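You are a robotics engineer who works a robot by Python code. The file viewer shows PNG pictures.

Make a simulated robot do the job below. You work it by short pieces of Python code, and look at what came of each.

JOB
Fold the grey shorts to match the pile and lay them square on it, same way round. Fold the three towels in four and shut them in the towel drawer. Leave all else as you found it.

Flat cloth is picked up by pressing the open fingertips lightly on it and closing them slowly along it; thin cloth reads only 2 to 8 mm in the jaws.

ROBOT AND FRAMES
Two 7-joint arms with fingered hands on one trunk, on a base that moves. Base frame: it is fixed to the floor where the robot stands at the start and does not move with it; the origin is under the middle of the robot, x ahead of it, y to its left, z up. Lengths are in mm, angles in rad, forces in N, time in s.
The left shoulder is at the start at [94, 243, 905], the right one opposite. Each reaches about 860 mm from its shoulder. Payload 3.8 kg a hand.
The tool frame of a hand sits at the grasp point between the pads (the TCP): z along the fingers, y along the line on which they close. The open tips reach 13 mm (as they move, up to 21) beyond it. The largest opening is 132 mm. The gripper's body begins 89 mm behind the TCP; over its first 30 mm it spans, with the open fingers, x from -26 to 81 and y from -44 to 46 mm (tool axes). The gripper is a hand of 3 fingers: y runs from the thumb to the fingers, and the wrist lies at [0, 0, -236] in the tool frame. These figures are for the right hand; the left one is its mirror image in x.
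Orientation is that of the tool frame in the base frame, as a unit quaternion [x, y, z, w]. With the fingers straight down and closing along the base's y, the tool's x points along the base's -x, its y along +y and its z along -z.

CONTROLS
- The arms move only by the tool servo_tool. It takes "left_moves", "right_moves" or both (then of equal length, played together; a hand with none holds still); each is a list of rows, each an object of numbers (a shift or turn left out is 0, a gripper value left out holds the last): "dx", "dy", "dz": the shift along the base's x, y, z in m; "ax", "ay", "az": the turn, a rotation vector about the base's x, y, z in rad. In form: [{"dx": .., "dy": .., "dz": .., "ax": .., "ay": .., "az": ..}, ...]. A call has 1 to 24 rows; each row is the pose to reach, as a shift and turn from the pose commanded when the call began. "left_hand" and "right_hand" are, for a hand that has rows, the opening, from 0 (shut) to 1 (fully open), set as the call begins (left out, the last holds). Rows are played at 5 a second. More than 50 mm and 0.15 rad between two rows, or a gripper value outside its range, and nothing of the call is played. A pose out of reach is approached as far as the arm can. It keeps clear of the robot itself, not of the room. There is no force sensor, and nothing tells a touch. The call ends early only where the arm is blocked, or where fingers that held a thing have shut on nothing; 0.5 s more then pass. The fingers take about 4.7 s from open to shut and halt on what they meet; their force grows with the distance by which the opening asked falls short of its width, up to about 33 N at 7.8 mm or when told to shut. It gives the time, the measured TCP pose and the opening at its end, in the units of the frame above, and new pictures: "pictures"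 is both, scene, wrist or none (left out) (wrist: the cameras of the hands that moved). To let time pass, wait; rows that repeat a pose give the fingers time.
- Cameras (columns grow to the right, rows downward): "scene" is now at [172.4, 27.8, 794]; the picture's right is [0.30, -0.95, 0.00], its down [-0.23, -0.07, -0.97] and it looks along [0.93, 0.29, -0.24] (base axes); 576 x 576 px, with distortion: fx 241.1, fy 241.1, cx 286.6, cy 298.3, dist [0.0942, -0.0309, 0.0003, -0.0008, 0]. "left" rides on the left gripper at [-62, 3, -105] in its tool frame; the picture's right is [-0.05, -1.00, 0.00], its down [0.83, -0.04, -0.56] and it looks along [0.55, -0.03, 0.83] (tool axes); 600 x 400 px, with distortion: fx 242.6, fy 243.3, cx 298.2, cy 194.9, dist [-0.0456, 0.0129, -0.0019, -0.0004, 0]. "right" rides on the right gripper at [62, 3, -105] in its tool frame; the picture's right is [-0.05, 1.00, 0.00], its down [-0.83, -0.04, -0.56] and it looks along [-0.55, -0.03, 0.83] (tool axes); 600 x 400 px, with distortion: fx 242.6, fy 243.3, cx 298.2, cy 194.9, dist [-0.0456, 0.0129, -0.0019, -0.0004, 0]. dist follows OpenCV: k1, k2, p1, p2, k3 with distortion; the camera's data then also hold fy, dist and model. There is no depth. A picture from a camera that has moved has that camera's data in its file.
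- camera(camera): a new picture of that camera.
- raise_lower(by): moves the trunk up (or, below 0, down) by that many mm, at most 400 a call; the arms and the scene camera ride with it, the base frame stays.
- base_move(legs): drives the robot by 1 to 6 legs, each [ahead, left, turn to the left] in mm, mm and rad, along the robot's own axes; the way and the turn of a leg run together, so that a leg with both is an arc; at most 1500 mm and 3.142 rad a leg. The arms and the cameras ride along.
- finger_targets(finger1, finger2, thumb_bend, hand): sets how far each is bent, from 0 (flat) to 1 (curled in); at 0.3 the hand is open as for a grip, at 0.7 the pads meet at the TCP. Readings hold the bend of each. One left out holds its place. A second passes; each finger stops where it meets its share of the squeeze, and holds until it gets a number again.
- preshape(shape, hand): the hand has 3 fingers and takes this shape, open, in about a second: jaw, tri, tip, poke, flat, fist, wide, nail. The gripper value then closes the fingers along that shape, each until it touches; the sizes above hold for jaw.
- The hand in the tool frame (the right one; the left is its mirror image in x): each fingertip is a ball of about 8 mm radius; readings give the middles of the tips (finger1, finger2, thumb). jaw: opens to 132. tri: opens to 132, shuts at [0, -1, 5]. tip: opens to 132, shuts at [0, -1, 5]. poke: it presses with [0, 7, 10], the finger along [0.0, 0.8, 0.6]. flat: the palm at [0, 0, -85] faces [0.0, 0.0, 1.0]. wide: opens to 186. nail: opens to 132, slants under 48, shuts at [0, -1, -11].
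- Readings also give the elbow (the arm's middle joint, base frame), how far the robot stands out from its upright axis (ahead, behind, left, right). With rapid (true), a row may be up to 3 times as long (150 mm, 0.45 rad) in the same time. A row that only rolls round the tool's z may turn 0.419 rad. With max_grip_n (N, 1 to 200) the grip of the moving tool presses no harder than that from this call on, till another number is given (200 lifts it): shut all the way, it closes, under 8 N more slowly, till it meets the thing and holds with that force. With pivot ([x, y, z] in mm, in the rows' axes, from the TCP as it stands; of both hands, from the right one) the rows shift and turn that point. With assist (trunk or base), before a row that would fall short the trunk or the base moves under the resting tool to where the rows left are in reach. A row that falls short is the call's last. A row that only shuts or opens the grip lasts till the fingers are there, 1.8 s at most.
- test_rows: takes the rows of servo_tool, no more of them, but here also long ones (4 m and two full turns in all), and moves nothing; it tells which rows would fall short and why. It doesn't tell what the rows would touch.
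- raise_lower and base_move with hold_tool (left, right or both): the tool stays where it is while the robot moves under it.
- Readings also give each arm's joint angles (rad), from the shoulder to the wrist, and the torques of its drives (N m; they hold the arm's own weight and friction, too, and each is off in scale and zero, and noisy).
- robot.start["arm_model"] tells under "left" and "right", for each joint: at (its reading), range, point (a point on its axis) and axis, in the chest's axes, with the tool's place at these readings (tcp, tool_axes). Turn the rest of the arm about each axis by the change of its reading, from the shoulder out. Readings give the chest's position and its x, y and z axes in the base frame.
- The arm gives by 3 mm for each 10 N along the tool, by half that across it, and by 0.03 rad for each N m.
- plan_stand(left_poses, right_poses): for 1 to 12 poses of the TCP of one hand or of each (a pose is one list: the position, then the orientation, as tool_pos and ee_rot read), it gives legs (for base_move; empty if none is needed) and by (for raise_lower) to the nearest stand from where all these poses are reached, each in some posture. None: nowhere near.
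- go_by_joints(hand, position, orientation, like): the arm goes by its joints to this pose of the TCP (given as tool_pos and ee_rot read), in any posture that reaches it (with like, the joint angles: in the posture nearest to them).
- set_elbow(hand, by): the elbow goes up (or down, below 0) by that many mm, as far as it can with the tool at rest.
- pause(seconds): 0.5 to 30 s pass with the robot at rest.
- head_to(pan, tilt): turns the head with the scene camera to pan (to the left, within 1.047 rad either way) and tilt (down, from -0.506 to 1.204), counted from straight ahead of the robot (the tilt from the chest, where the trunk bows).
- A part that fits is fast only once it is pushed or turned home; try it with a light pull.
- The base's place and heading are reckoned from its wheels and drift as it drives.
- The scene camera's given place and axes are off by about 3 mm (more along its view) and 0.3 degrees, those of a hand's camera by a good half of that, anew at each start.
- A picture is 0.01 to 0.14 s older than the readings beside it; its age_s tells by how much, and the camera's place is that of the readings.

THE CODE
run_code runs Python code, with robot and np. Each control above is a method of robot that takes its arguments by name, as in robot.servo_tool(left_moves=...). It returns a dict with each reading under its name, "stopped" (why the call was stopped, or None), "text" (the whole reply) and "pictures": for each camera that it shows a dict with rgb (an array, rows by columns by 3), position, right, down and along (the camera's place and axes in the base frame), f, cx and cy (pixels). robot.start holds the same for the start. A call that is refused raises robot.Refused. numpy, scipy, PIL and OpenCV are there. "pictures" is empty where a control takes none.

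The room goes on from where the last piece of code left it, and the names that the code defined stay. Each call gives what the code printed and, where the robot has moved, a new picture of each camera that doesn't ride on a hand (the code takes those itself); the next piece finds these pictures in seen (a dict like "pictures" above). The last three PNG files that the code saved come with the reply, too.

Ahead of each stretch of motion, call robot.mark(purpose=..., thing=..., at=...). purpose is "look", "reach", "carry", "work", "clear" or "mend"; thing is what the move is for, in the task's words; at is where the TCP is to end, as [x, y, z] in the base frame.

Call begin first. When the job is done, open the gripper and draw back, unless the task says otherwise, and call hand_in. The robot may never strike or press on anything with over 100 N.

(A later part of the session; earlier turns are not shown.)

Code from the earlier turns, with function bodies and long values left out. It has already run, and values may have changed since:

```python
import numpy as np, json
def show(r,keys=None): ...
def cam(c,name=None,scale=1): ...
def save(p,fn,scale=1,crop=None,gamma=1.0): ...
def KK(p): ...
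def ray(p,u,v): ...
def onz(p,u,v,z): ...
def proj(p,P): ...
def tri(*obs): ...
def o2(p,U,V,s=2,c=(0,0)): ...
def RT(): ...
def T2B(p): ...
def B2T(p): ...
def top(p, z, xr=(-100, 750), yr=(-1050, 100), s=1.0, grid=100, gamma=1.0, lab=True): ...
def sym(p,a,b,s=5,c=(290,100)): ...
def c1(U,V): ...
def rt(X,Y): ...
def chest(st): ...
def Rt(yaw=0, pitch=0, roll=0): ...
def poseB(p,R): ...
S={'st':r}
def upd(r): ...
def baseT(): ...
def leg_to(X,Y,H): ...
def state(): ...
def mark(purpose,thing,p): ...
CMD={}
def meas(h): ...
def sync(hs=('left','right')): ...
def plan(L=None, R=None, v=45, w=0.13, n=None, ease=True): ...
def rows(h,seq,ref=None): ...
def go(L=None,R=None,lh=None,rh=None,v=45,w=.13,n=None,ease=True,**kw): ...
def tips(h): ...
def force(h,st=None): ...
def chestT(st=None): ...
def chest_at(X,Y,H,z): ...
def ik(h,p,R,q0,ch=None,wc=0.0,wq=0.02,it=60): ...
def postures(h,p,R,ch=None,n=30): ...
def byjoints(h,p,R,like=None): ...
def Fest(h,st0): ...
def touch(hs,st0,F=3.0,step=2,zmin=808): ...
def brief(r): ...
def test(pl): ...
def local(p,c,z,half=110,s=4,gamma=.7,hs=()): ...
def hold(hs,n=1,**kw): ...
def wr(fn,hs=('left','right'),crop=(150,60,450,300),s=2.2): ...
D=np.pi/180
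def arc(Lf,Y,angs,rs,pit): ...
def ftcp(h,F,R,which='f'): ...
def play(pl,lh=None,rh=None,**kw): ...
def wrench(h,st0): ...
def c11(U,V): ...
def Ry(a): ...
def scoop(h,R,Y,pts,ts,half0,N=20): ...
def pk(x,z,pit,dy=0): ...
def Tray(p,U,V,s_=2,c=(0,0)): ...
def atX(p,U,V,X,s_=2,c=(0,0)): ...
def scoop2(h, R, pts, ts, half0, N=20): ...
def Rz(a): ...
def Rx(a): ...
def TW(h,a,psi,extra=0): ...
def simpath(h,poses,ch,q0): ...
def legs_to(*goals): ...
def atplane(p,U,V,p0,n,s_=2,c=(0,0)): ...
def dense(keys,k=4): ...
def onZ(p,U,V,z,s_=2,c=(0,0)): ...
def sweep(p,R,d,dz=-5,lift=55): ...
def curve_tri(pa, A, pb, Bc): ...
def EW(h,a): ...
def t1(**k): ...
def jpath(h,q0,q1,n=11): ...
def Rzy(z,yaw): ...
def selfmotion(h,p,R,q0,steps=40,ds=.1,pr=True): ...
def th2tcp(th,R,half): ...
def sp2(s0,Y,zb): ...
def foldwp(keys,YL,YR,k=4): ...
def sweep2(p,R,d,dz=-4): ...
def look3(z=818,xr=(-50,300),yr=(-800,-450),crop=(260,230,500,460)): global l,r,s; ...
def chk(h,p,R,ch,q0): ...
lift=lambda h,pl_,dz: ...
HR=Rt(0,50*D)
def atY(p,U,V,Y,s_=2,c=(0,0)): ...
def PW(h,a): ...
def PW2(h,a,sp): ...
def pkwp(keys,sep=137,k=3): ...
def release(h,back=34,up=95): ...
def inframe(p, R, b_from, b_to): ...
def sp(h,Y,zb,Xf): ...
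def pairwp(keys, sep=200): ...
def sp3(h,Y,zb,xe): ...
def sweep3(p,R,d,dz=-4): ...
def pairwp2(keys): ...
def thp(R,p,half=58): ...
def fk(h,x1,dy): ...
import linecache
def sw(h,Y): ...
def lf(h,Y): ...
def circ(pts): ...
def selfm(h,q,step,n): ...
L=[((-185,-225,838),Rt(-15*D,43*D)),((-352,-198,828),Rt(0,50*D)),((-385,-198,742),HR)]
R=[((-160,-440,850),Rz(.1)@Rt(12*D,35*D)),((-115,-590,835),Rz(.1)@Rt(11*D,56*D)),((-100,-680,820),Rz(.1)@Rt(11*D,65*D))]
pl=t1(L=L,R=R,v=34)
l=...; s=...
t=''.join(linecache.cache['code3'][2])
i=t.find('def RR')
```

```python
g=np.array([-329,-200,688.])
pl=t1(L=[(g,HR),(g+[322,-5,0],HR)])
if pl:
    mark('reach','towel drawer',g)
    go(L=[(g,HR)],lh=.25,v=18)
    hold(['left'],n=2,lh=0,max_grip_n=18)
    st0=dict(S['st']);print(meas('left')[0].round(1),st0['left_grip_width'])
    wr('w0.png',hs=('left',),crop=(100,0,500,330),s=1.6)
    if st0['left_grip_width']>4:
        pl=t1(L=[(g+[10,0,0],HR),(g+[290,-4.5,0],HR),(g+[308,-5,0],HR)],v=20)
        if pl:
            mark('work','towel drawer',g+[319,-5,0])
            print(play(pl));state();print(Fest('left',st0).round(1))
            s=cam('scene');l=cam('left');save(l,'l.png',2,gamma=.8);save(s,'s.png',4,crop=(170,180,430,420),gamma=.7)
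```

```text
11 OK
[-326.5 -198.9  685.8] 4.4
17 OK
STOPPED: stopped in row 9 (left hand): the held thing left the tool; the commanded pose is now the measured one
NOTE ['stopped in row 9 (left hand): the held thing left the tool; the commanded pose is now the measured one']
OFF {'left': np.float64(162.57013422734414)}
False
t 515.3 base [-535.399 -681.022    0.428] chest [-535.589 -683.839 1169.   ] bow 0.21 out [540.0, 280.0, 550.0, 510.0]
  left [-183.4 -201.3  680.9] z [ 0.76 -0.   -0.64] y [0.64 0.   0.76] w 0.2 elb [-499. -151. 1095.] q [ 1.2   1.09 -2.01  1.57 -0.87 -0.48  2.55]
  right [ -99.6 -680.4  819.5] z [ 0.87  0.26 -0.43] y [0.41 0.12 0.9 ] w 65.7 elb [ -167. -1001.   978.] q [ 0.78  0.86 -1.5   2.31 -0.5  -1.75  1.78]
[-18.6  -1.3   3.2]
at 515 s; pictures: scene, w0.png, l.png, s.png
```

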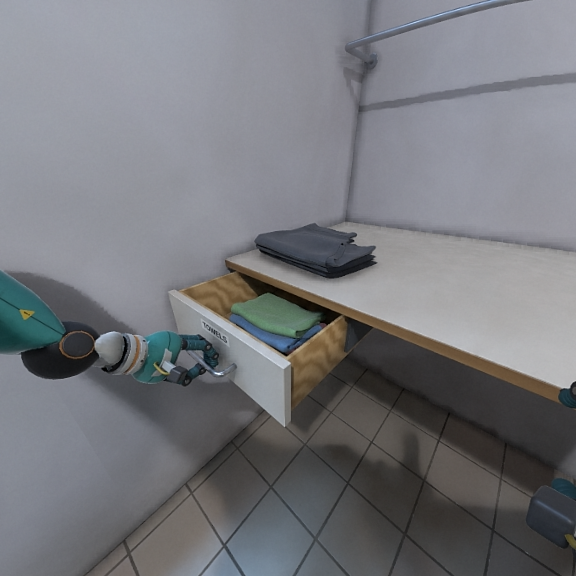

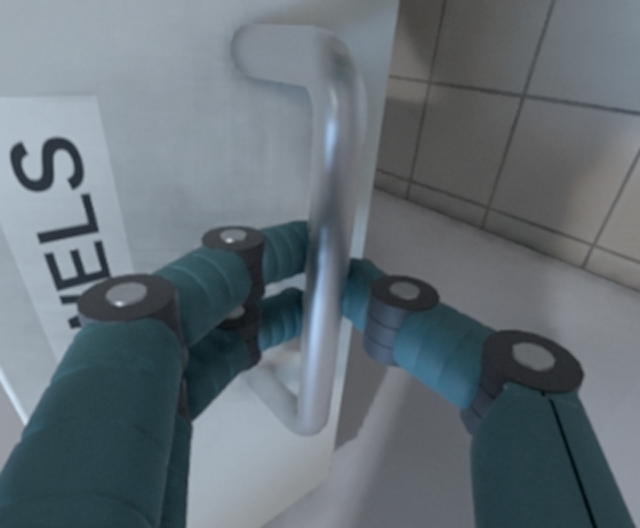

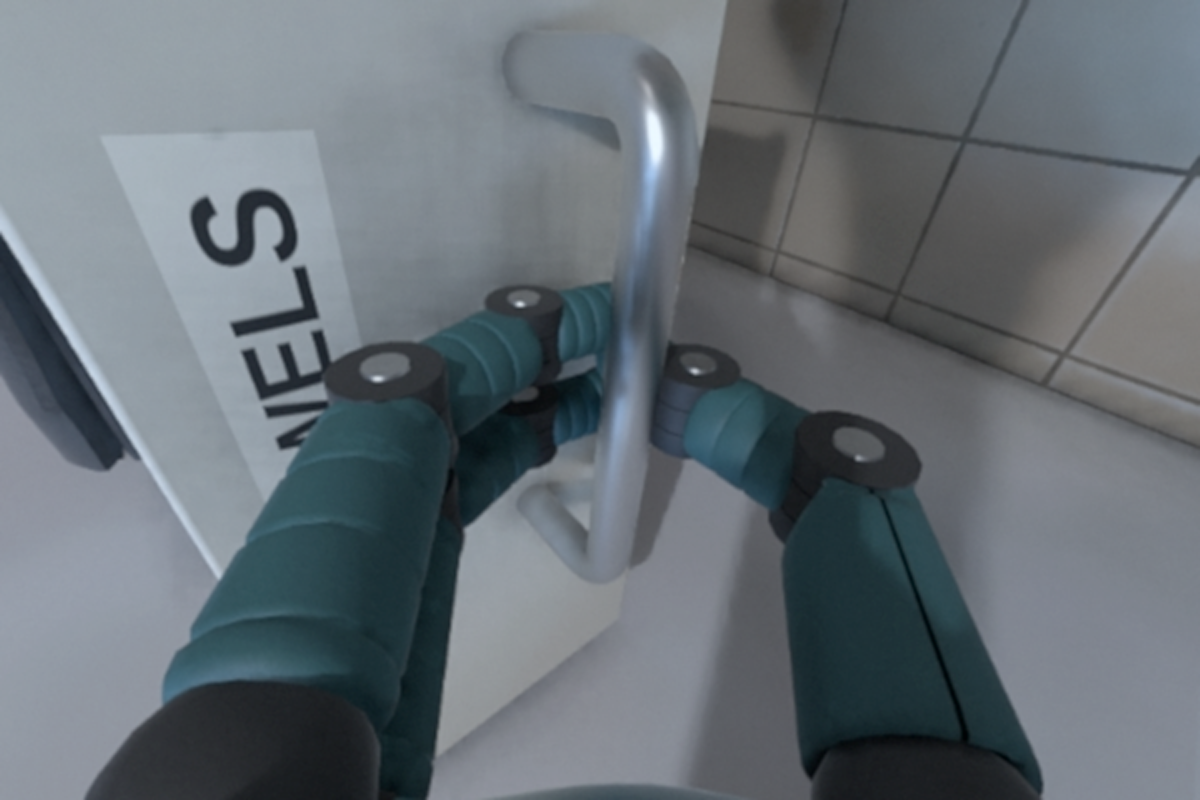

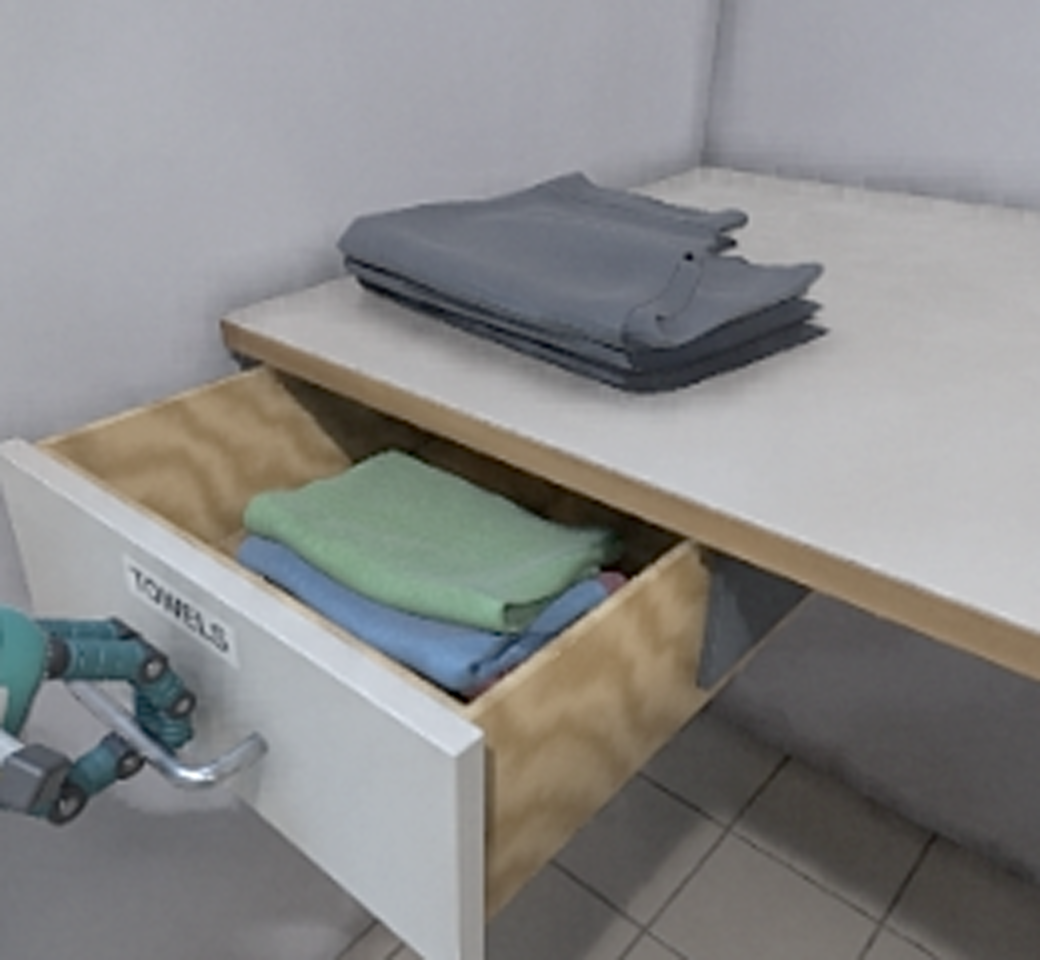

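```python
c=(170,180)
a=onZ(s,457,757,772,4,c);print('front corner',a.round(1),'moved',a[0]+297)
X,e=tri(o2(l,645,75),o2(s,195,775,4,c));print('barR',B2T(X).round(1),e)
X,e=tri(o2(l,522,65),o2(s,258,745,4,c));print('footR',B2T(X).round(1),e)
print(tips('left'),CMD['left'][0])
print(S['st']['left_joint torques'],st0['left_joint torques'])
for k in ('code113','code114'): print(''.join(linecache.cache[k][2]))
```

```text
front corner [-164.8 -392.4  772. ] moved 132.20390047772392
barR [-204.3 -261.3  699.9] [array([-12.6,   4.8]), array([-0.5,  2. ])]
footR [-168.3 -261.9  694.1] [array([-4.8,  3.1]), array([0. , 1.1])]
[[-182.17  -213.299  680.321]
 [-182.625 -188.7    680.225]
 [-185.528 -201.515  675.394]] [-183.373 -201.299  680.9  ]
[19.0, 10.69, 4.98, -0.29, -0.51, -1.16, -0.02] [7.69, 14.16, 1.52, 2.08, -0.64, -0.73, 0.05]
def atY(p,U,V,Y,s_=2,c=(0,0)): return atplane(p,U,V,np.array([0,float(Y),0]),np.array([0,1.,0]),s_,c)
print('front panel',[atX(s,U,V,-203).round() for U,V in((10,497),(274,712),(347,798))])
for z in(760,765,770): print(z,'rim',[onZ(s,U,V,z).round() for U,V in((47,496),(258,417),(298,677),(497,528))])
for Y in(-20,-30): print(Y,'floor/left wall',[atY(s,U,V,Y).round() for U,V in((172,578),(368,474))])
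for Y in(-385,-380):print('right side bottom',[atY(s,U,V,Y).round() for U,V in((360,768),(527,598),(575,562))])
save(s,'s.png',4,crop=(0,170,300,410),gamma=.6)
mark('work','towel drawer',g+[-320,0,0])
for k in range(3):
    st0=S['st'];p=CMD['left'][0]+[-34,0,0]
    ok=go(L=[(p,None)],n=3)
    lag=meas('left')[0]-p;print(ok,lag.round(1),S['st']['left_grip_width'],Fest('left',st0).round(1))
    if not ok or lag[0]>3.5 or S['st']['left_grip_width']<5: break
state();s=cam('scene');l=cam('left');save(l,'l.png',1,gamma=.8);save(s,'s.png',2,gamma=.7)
at 515 s; pictures: none, as the robot has not moved
```

```python
p0=np.array([-183.4,-201.3,685.])
pl=t1(L=[(p0+[8,0,0],HR),(p0+[165,-2.6,0],HR),(p0+[182,-3,0],HR)],v=17)
if pl:
    mark('work','towel drawer',p0+[192,-3,0])
    print(play(pl));state();print(Fest('left',st0).round(1),(meas('left')[0]-CMD['left'][0]).round(1))
    s=cam('scene');l=cam('left');save(l,'l.png',2,gamma=.8);save(s,'s.png',5,crop=(190,200,400,400),gamma=.7)
```

```text
12 OK
True
t 518.1 base [-535.399 -681.022    0.428] chest [-535.244 -683.614 1168.6  ] bow 0.21 out [700.0, 280.0, 440.0, 510.0]
  left [  -3.9 -205.3  682.6] z [ 0.76 -0.   -0.65] y [0.65 0.   0.76] w 7.1 elb [-408. -227. 1033.] q [ 1.2   0.69 -1.68  0.88 -0.87 -0.04  2.54]
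  right [ -99.2 -680.   820. ] z [ 0.87  0.26 -0.43] y [0.41 0.12 0.9 ] w 65.7 elb [ -167. -1001.   977.] q [ 0.78  0.86 -1.5   2.31 -0.5  -1.75  1.78]
[-41.2  -4.7   5. ] [-2.5 -1.  -2.4]
at 518 s; pictures: scene, l.png, s.png
```

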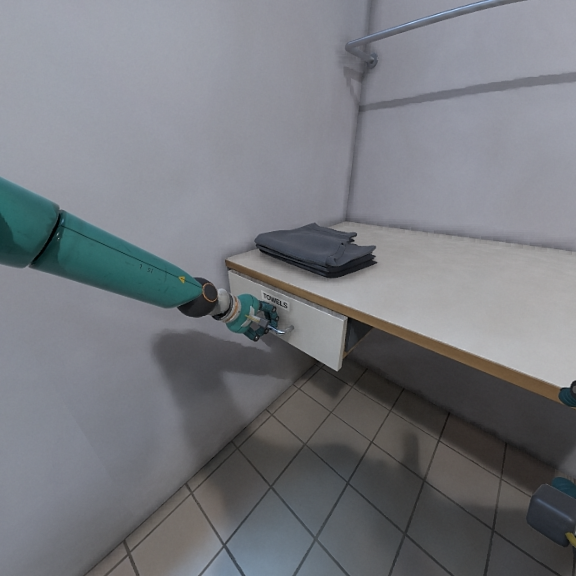

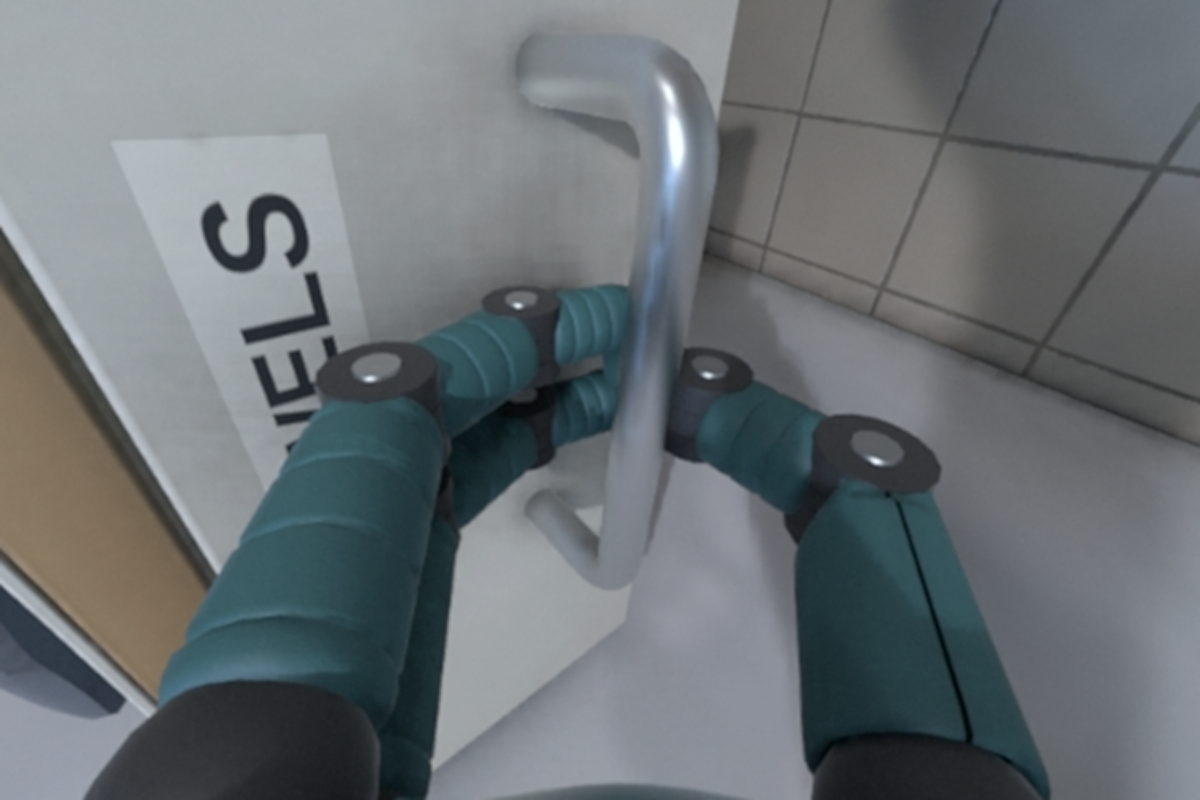

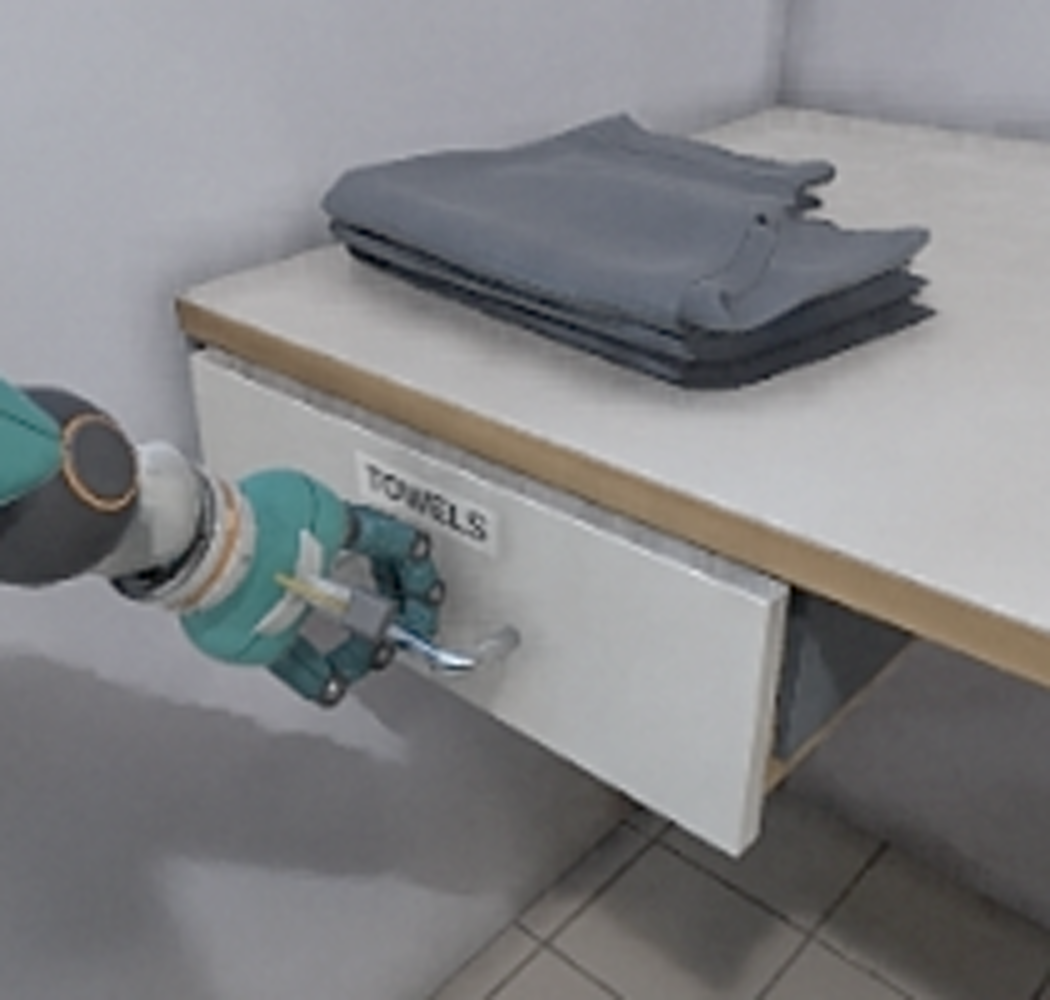

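```python
c=(190,200)
print('front corner',onZ(s,770,600,772,5,c).round(1),'table edge',onZ(s,790,533,797,5,c).round(1))
stA=dict(S['st']);m0=meas('left')[0]
for k in range(4):
    p=CMD['left'][0]+[4.5,-.1,0];mprev=meas('left')[0]
    ok=play({'left':[(p,HR)]})
    m=meas('left')[0];F=Fest('left',stA)
    s=cam('scene')
    print(k,ok,'moved',(m-mprev).round(1),'lag',(m-p).round(1),'F',F.round(1),'w',S['st']['left_grip_width'])
    if not ok or F[0]<-14 or (m-p)[0]<-5.5: break
l=cam('left');save(l,'l.png',2,gamma=.8);save(s,'s.png',5,crop=(190,200,400,400),gamma=.7)
save(robot.start['pictures']['scene'],'t.png',2,gamma=.7)
```

```text
front corner [  15.2 -392.4  772. ] table edge [  28.4 -390.7  797. ]
0 True moved [ 4.  -0.2 -0.3] lag [-3.  -1.1 -2.7] F [ 2.   1.1 -1.9] w 9.4
1 True moved [4.7 0.1 0. ] lag [-2.8 -0.8 -2.7] F [ 4.9  1.  -3.9] w 9.4
2 True moved [ 5.  -0.2  0.3] lag [-2.3 -0.9 -2.4] F [ 6.9  3.2 -6.7] w 9.7
3 True moved [ 2.8  0.  -0.2] lag [-3.9 -0.8 -2.6] F [ 2.4  2.2 -4.8] w 9.7
at 523 s; pictures: scene, l.png, s.png, t.png
```

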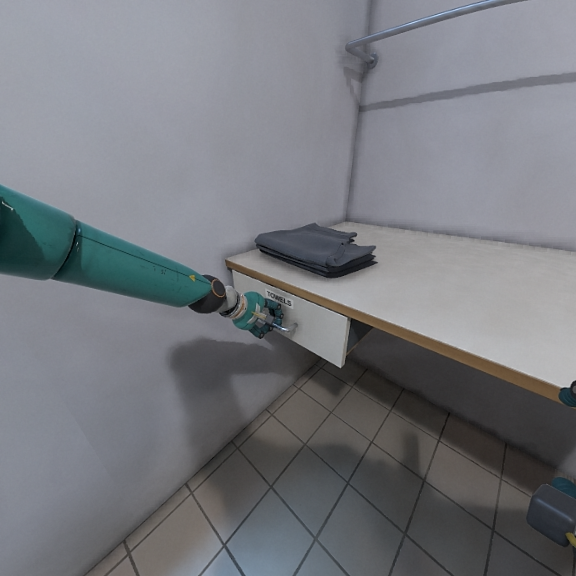

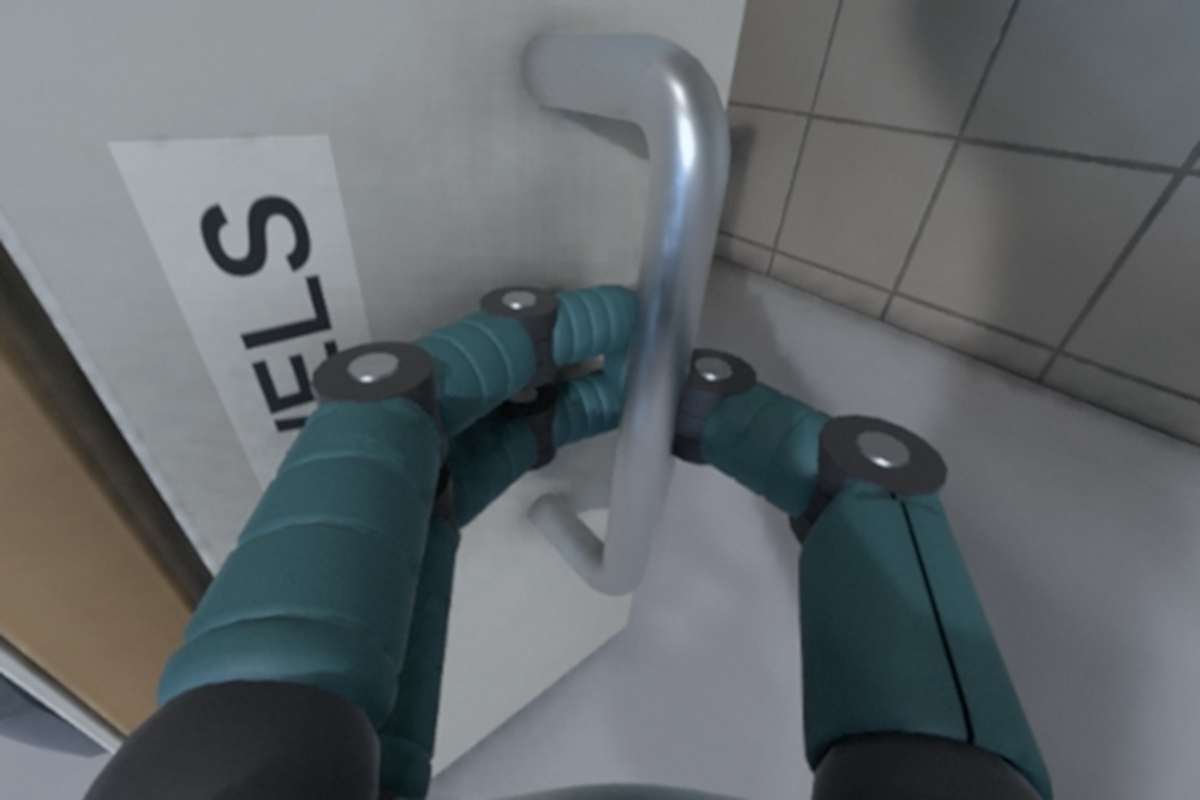

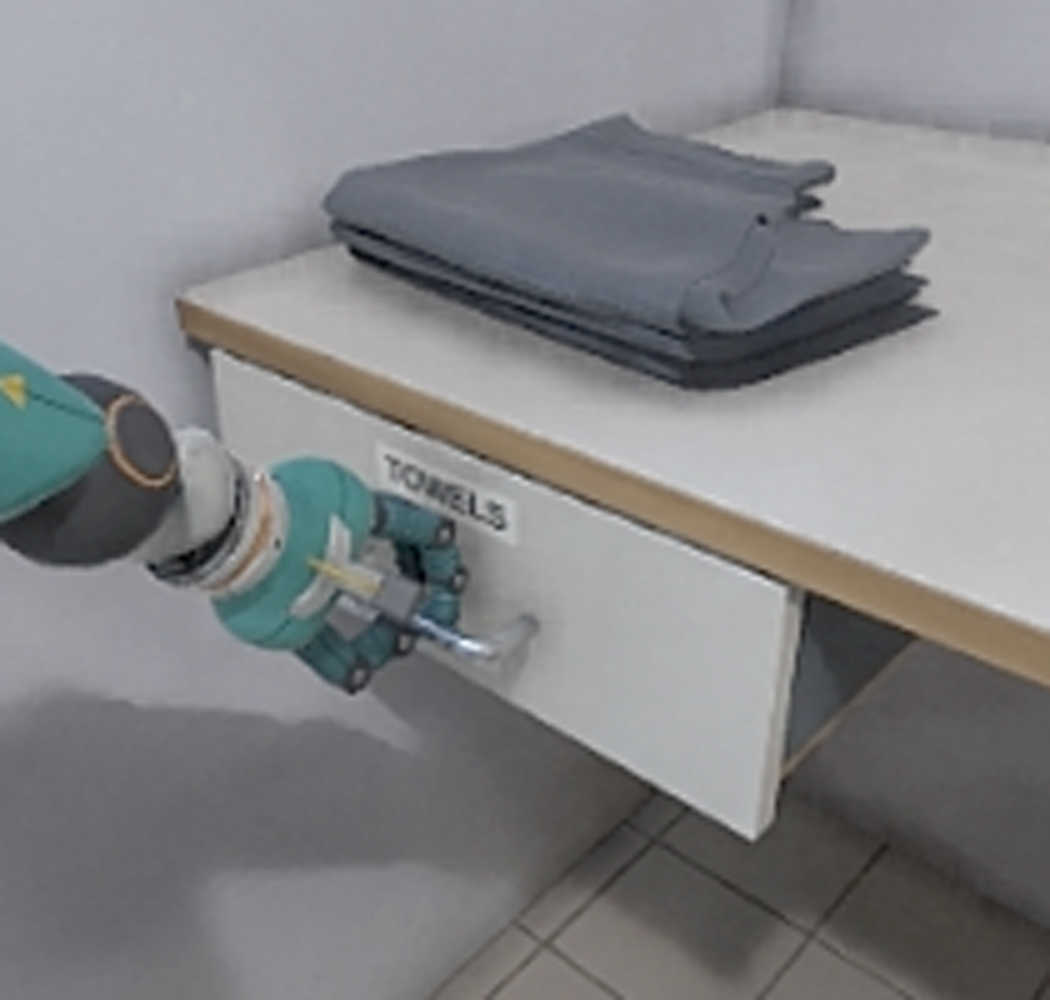

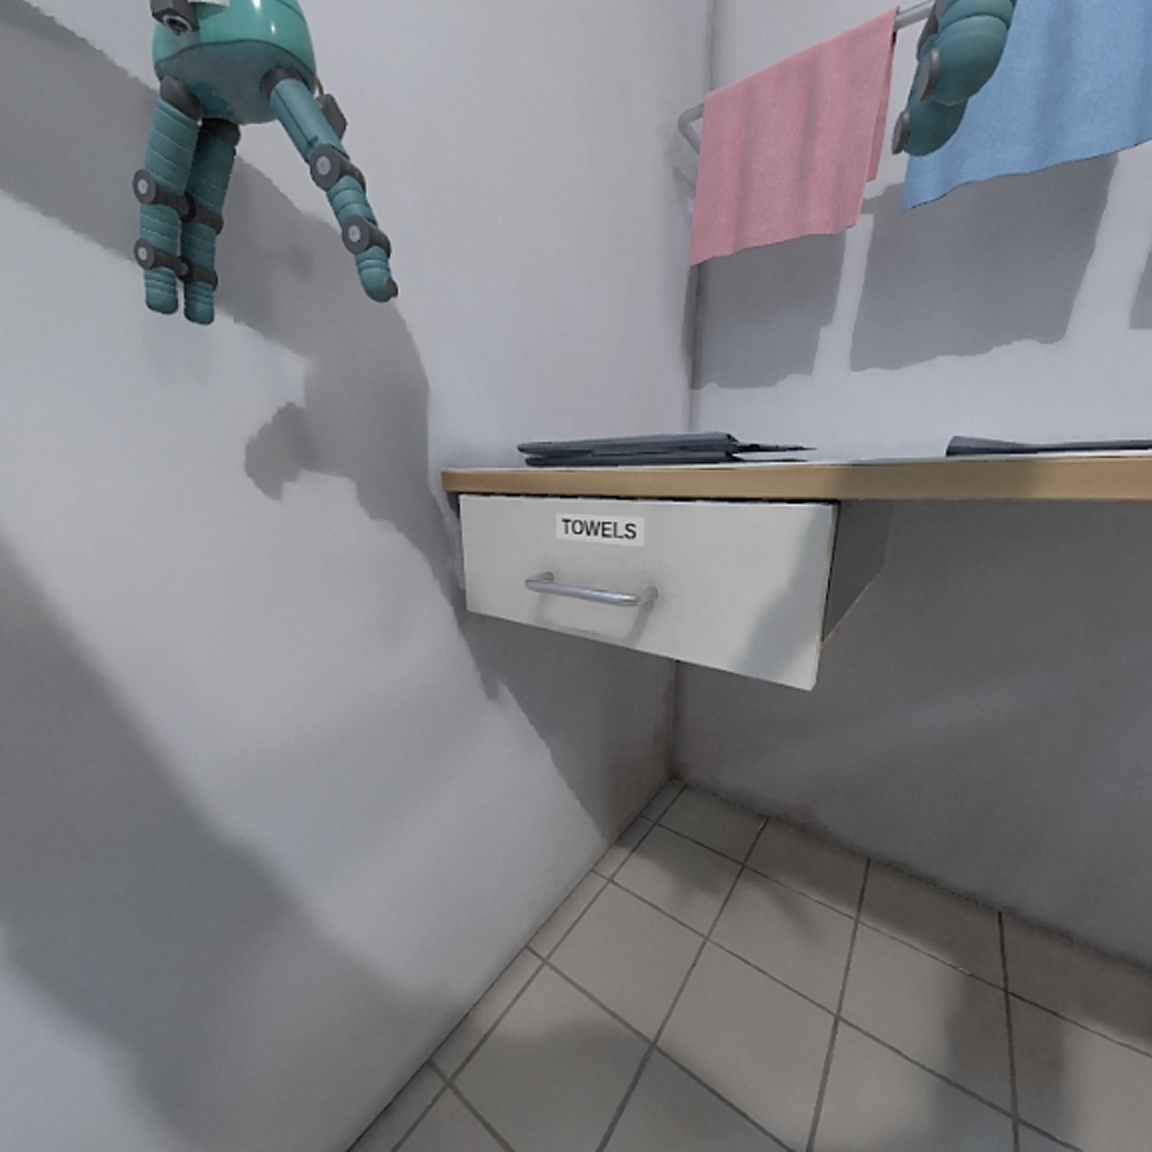

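```python
s0=cam('scene');stB=dict(S['st']);mprev=meas('left')[0]
p=CMD['left'][0]+[4,0,0];ok=play({'left':[(p,HR)]});m=meas('left')[0]
print(ok,'moved',(m-mprev).round(1),'lag',(m-p).round(1),'F',Fest('left',stB).round(1),'w',S['st']['left_grip_width'],m.round(1))
s=cam('scene')
save(np.hstack([q['rgb'][300:380,310:380] for q in (s0,s)]),'s.png',10,gamma=.7)
```

```text
True moved [ 3.6 -0.2 -0.5] lag [-4.4 -1.  -3.1] F [  9.3   3.1 -10.4] w 10.3 [  16.2 -205.7  681.9]
at 526 s; pictures: scene, s.png
```

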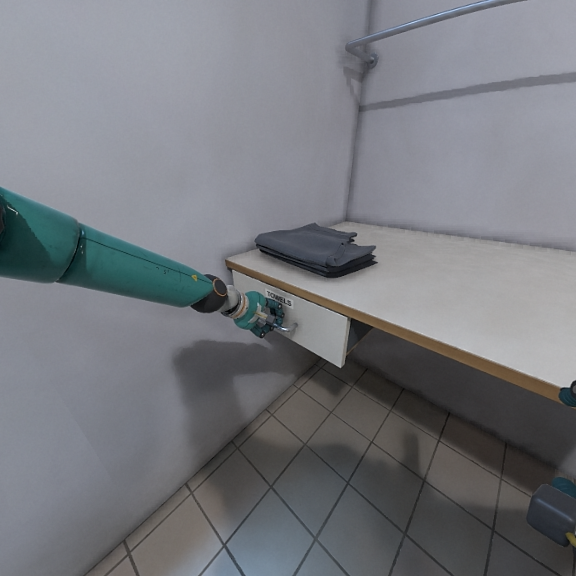

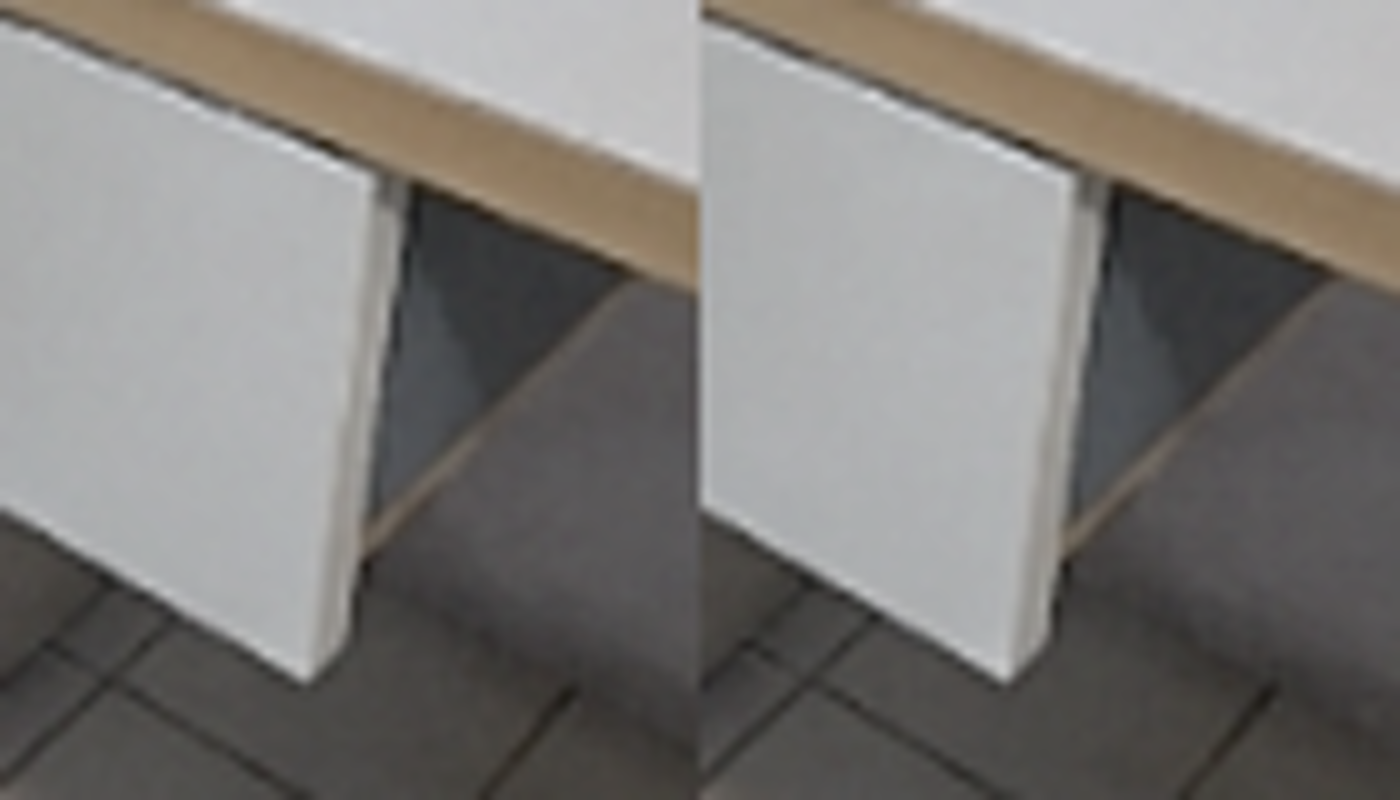

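```python
bar=np.array([-8,-205.,692.5]);zt=HR[:,2]
seq=[(bar+zt*d,HR) for d in (19,14,11,9,5,-3,-18,-42)]
CM0=CMD['left'];CMD['left']=seq[-1]
tail=plan(L=[((-110,-225,785),HR),((-190,-290,810),Rt(5*D,52*D))],v=34,ease=False)['left'];CMD['left']=CM0
pl={'left':seq+tail+[tail[-1]]}
rr=robot.test_rows(left_moves=rows('left',pl['left']));print(rr['text'][:200])
if 'every row' in rr['text']:
    mark('clear','towel drawer',tail[-1][0])
    print(play(pl,lh=.7));state()
    s=cam('scene');l=cam('left');save(s,'s.png',2,gamma=.7);save(l,'l.png',1.5,gamma=.8)
    save(np.hstack([q['rgb'][300:380,310:380] for q in (s0,s)]),'t.png',10,gamma=.7)
```

```text
every row is in reach
left fingertips at the last pose, as now bent (base frame): [[387.0, 108.0, 812.0], [393.0, 132.0, 812.0], [385.0, 121.0, 805.0]]
True
t 529.6 base [-535.399 -681.022    0.428] chest [-535.24 -683.93 1168.1 ] bow 0.21 out [530.0, 280.0, 550.0, 510.0]
  left [-190.2 -290.5  811.7] z [ 0.78  0.07 -0.62] y [0.62 0.05 0.78] w 93.0 elb [-481. -146. 1187.] q [ 1.58  1.2  -2.18  2.17 -0.3  -0.86  2.15]
  right [ -99.5 -680.1  819.7] z [ 0.87  0.26 -0.43] y [0.41 0.12 0.9 ] w 65.7 elb [ -166. -1000.   977.] q [ 0.78  0.86 -1.5   2.32 -0.5  -1.75  1.78]
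at 530 s; pictures: scene, s.png, l.png, t.png
```

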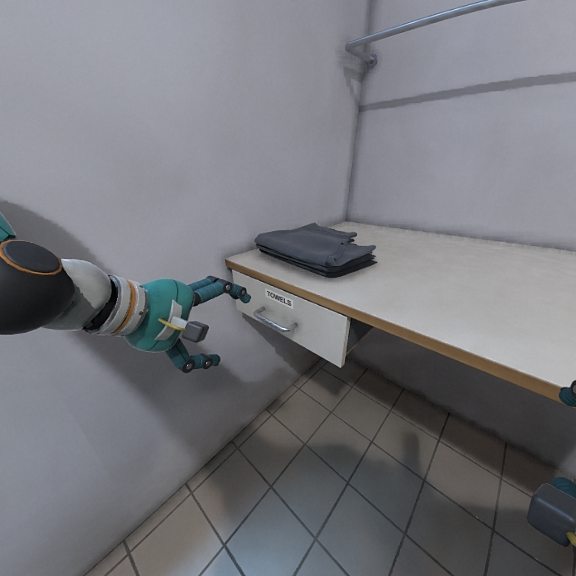

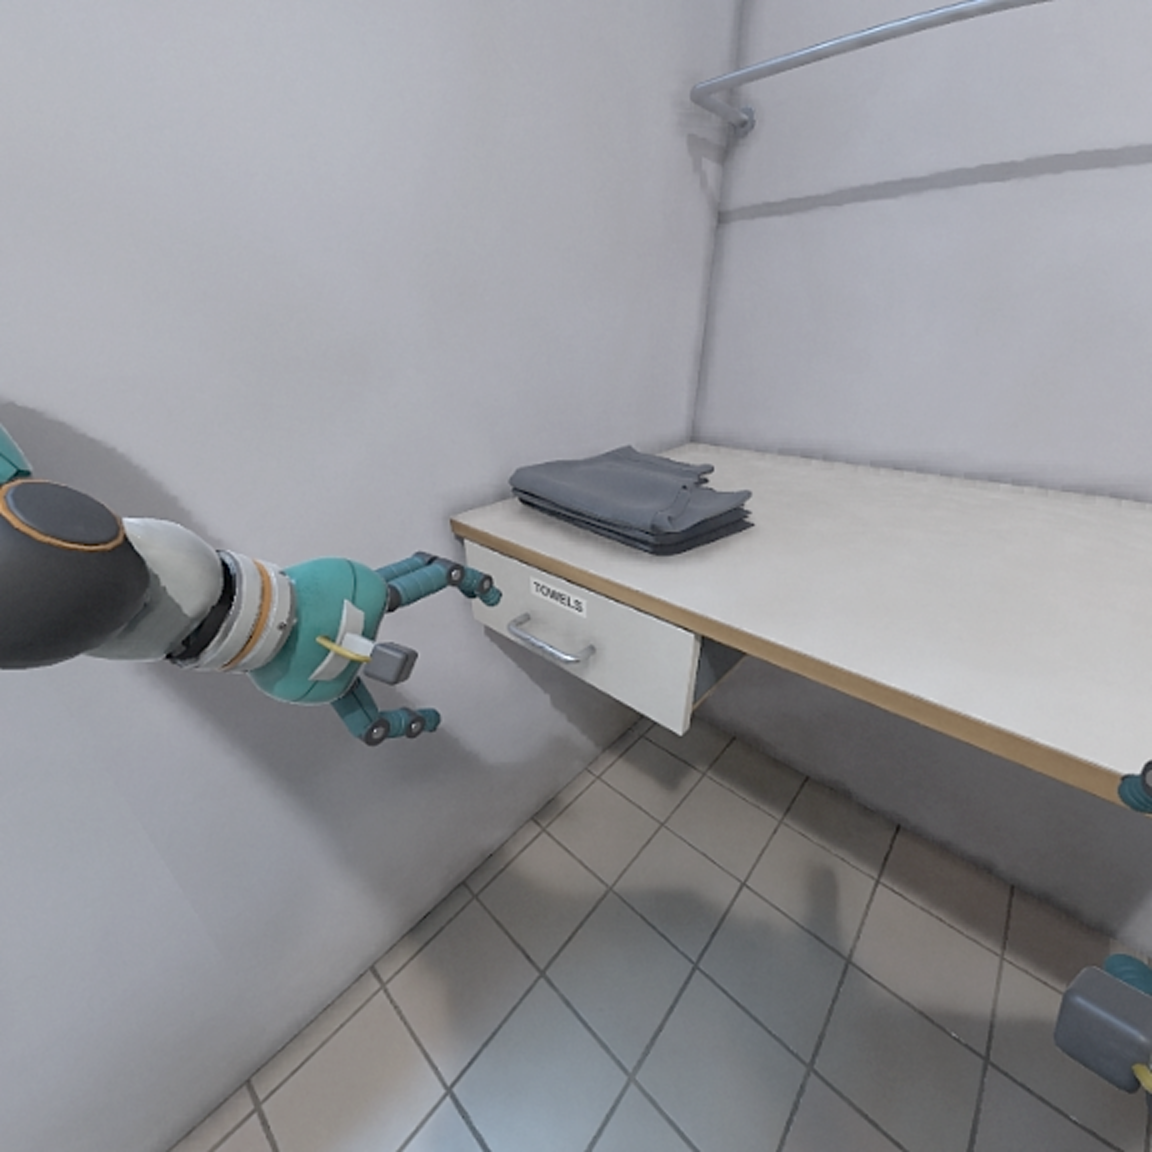

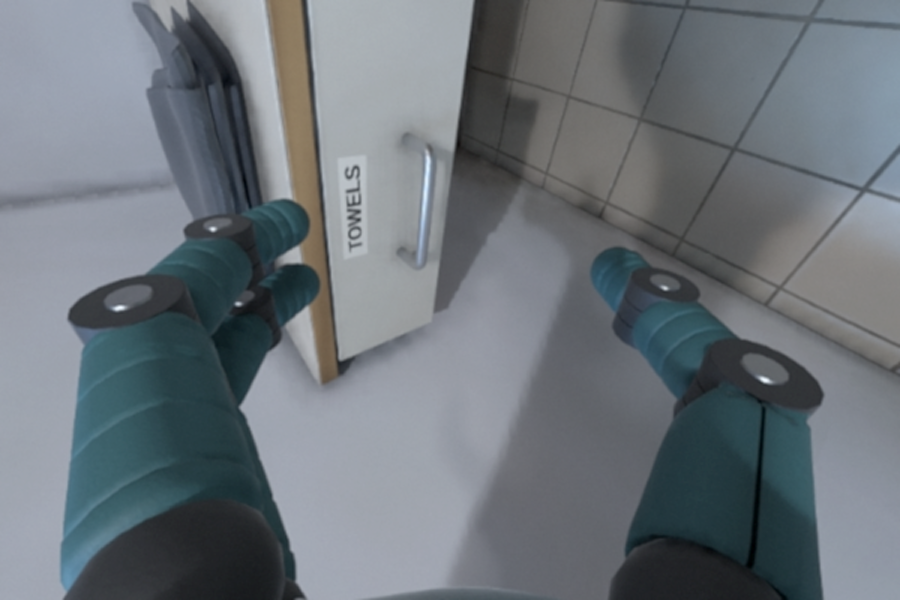

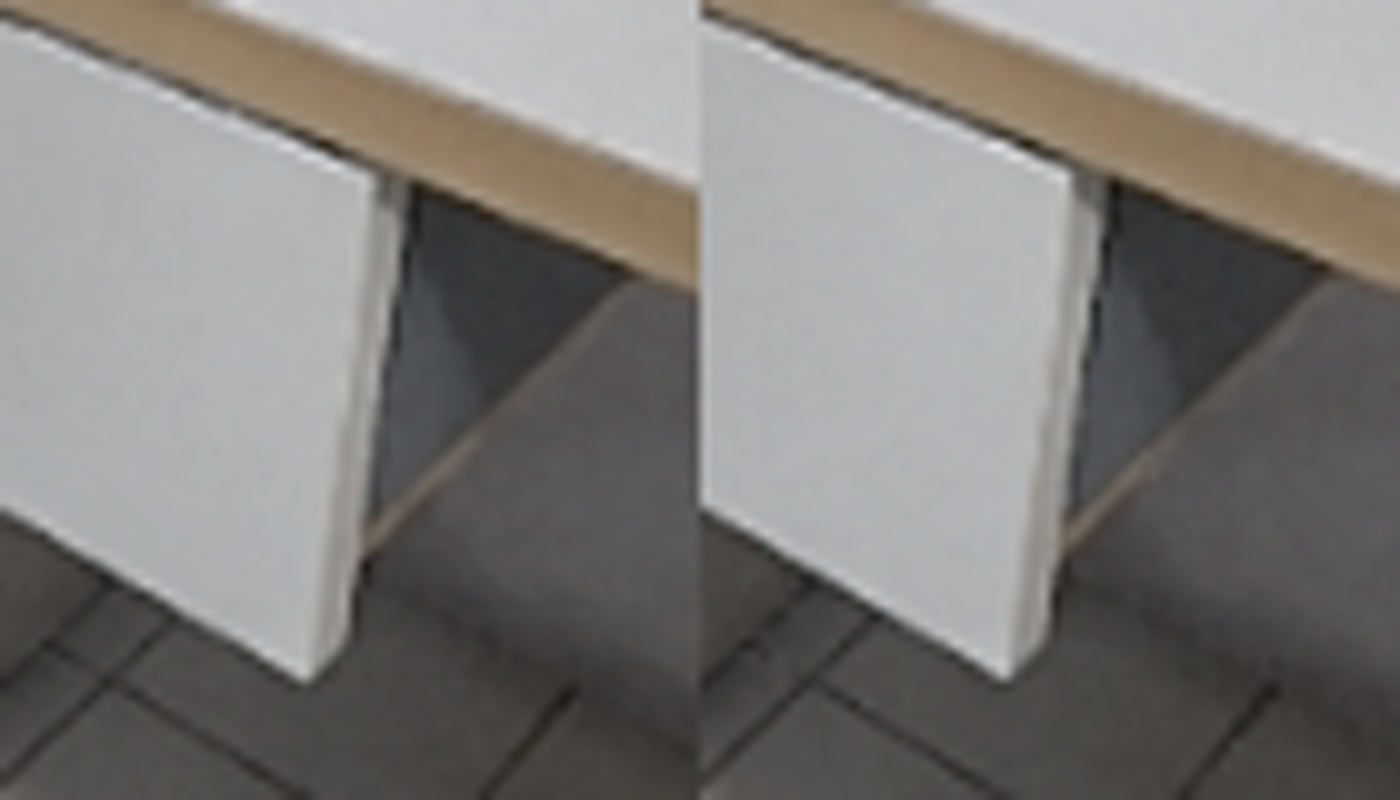

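Request:
hand_in()

```text
Handed in.
```

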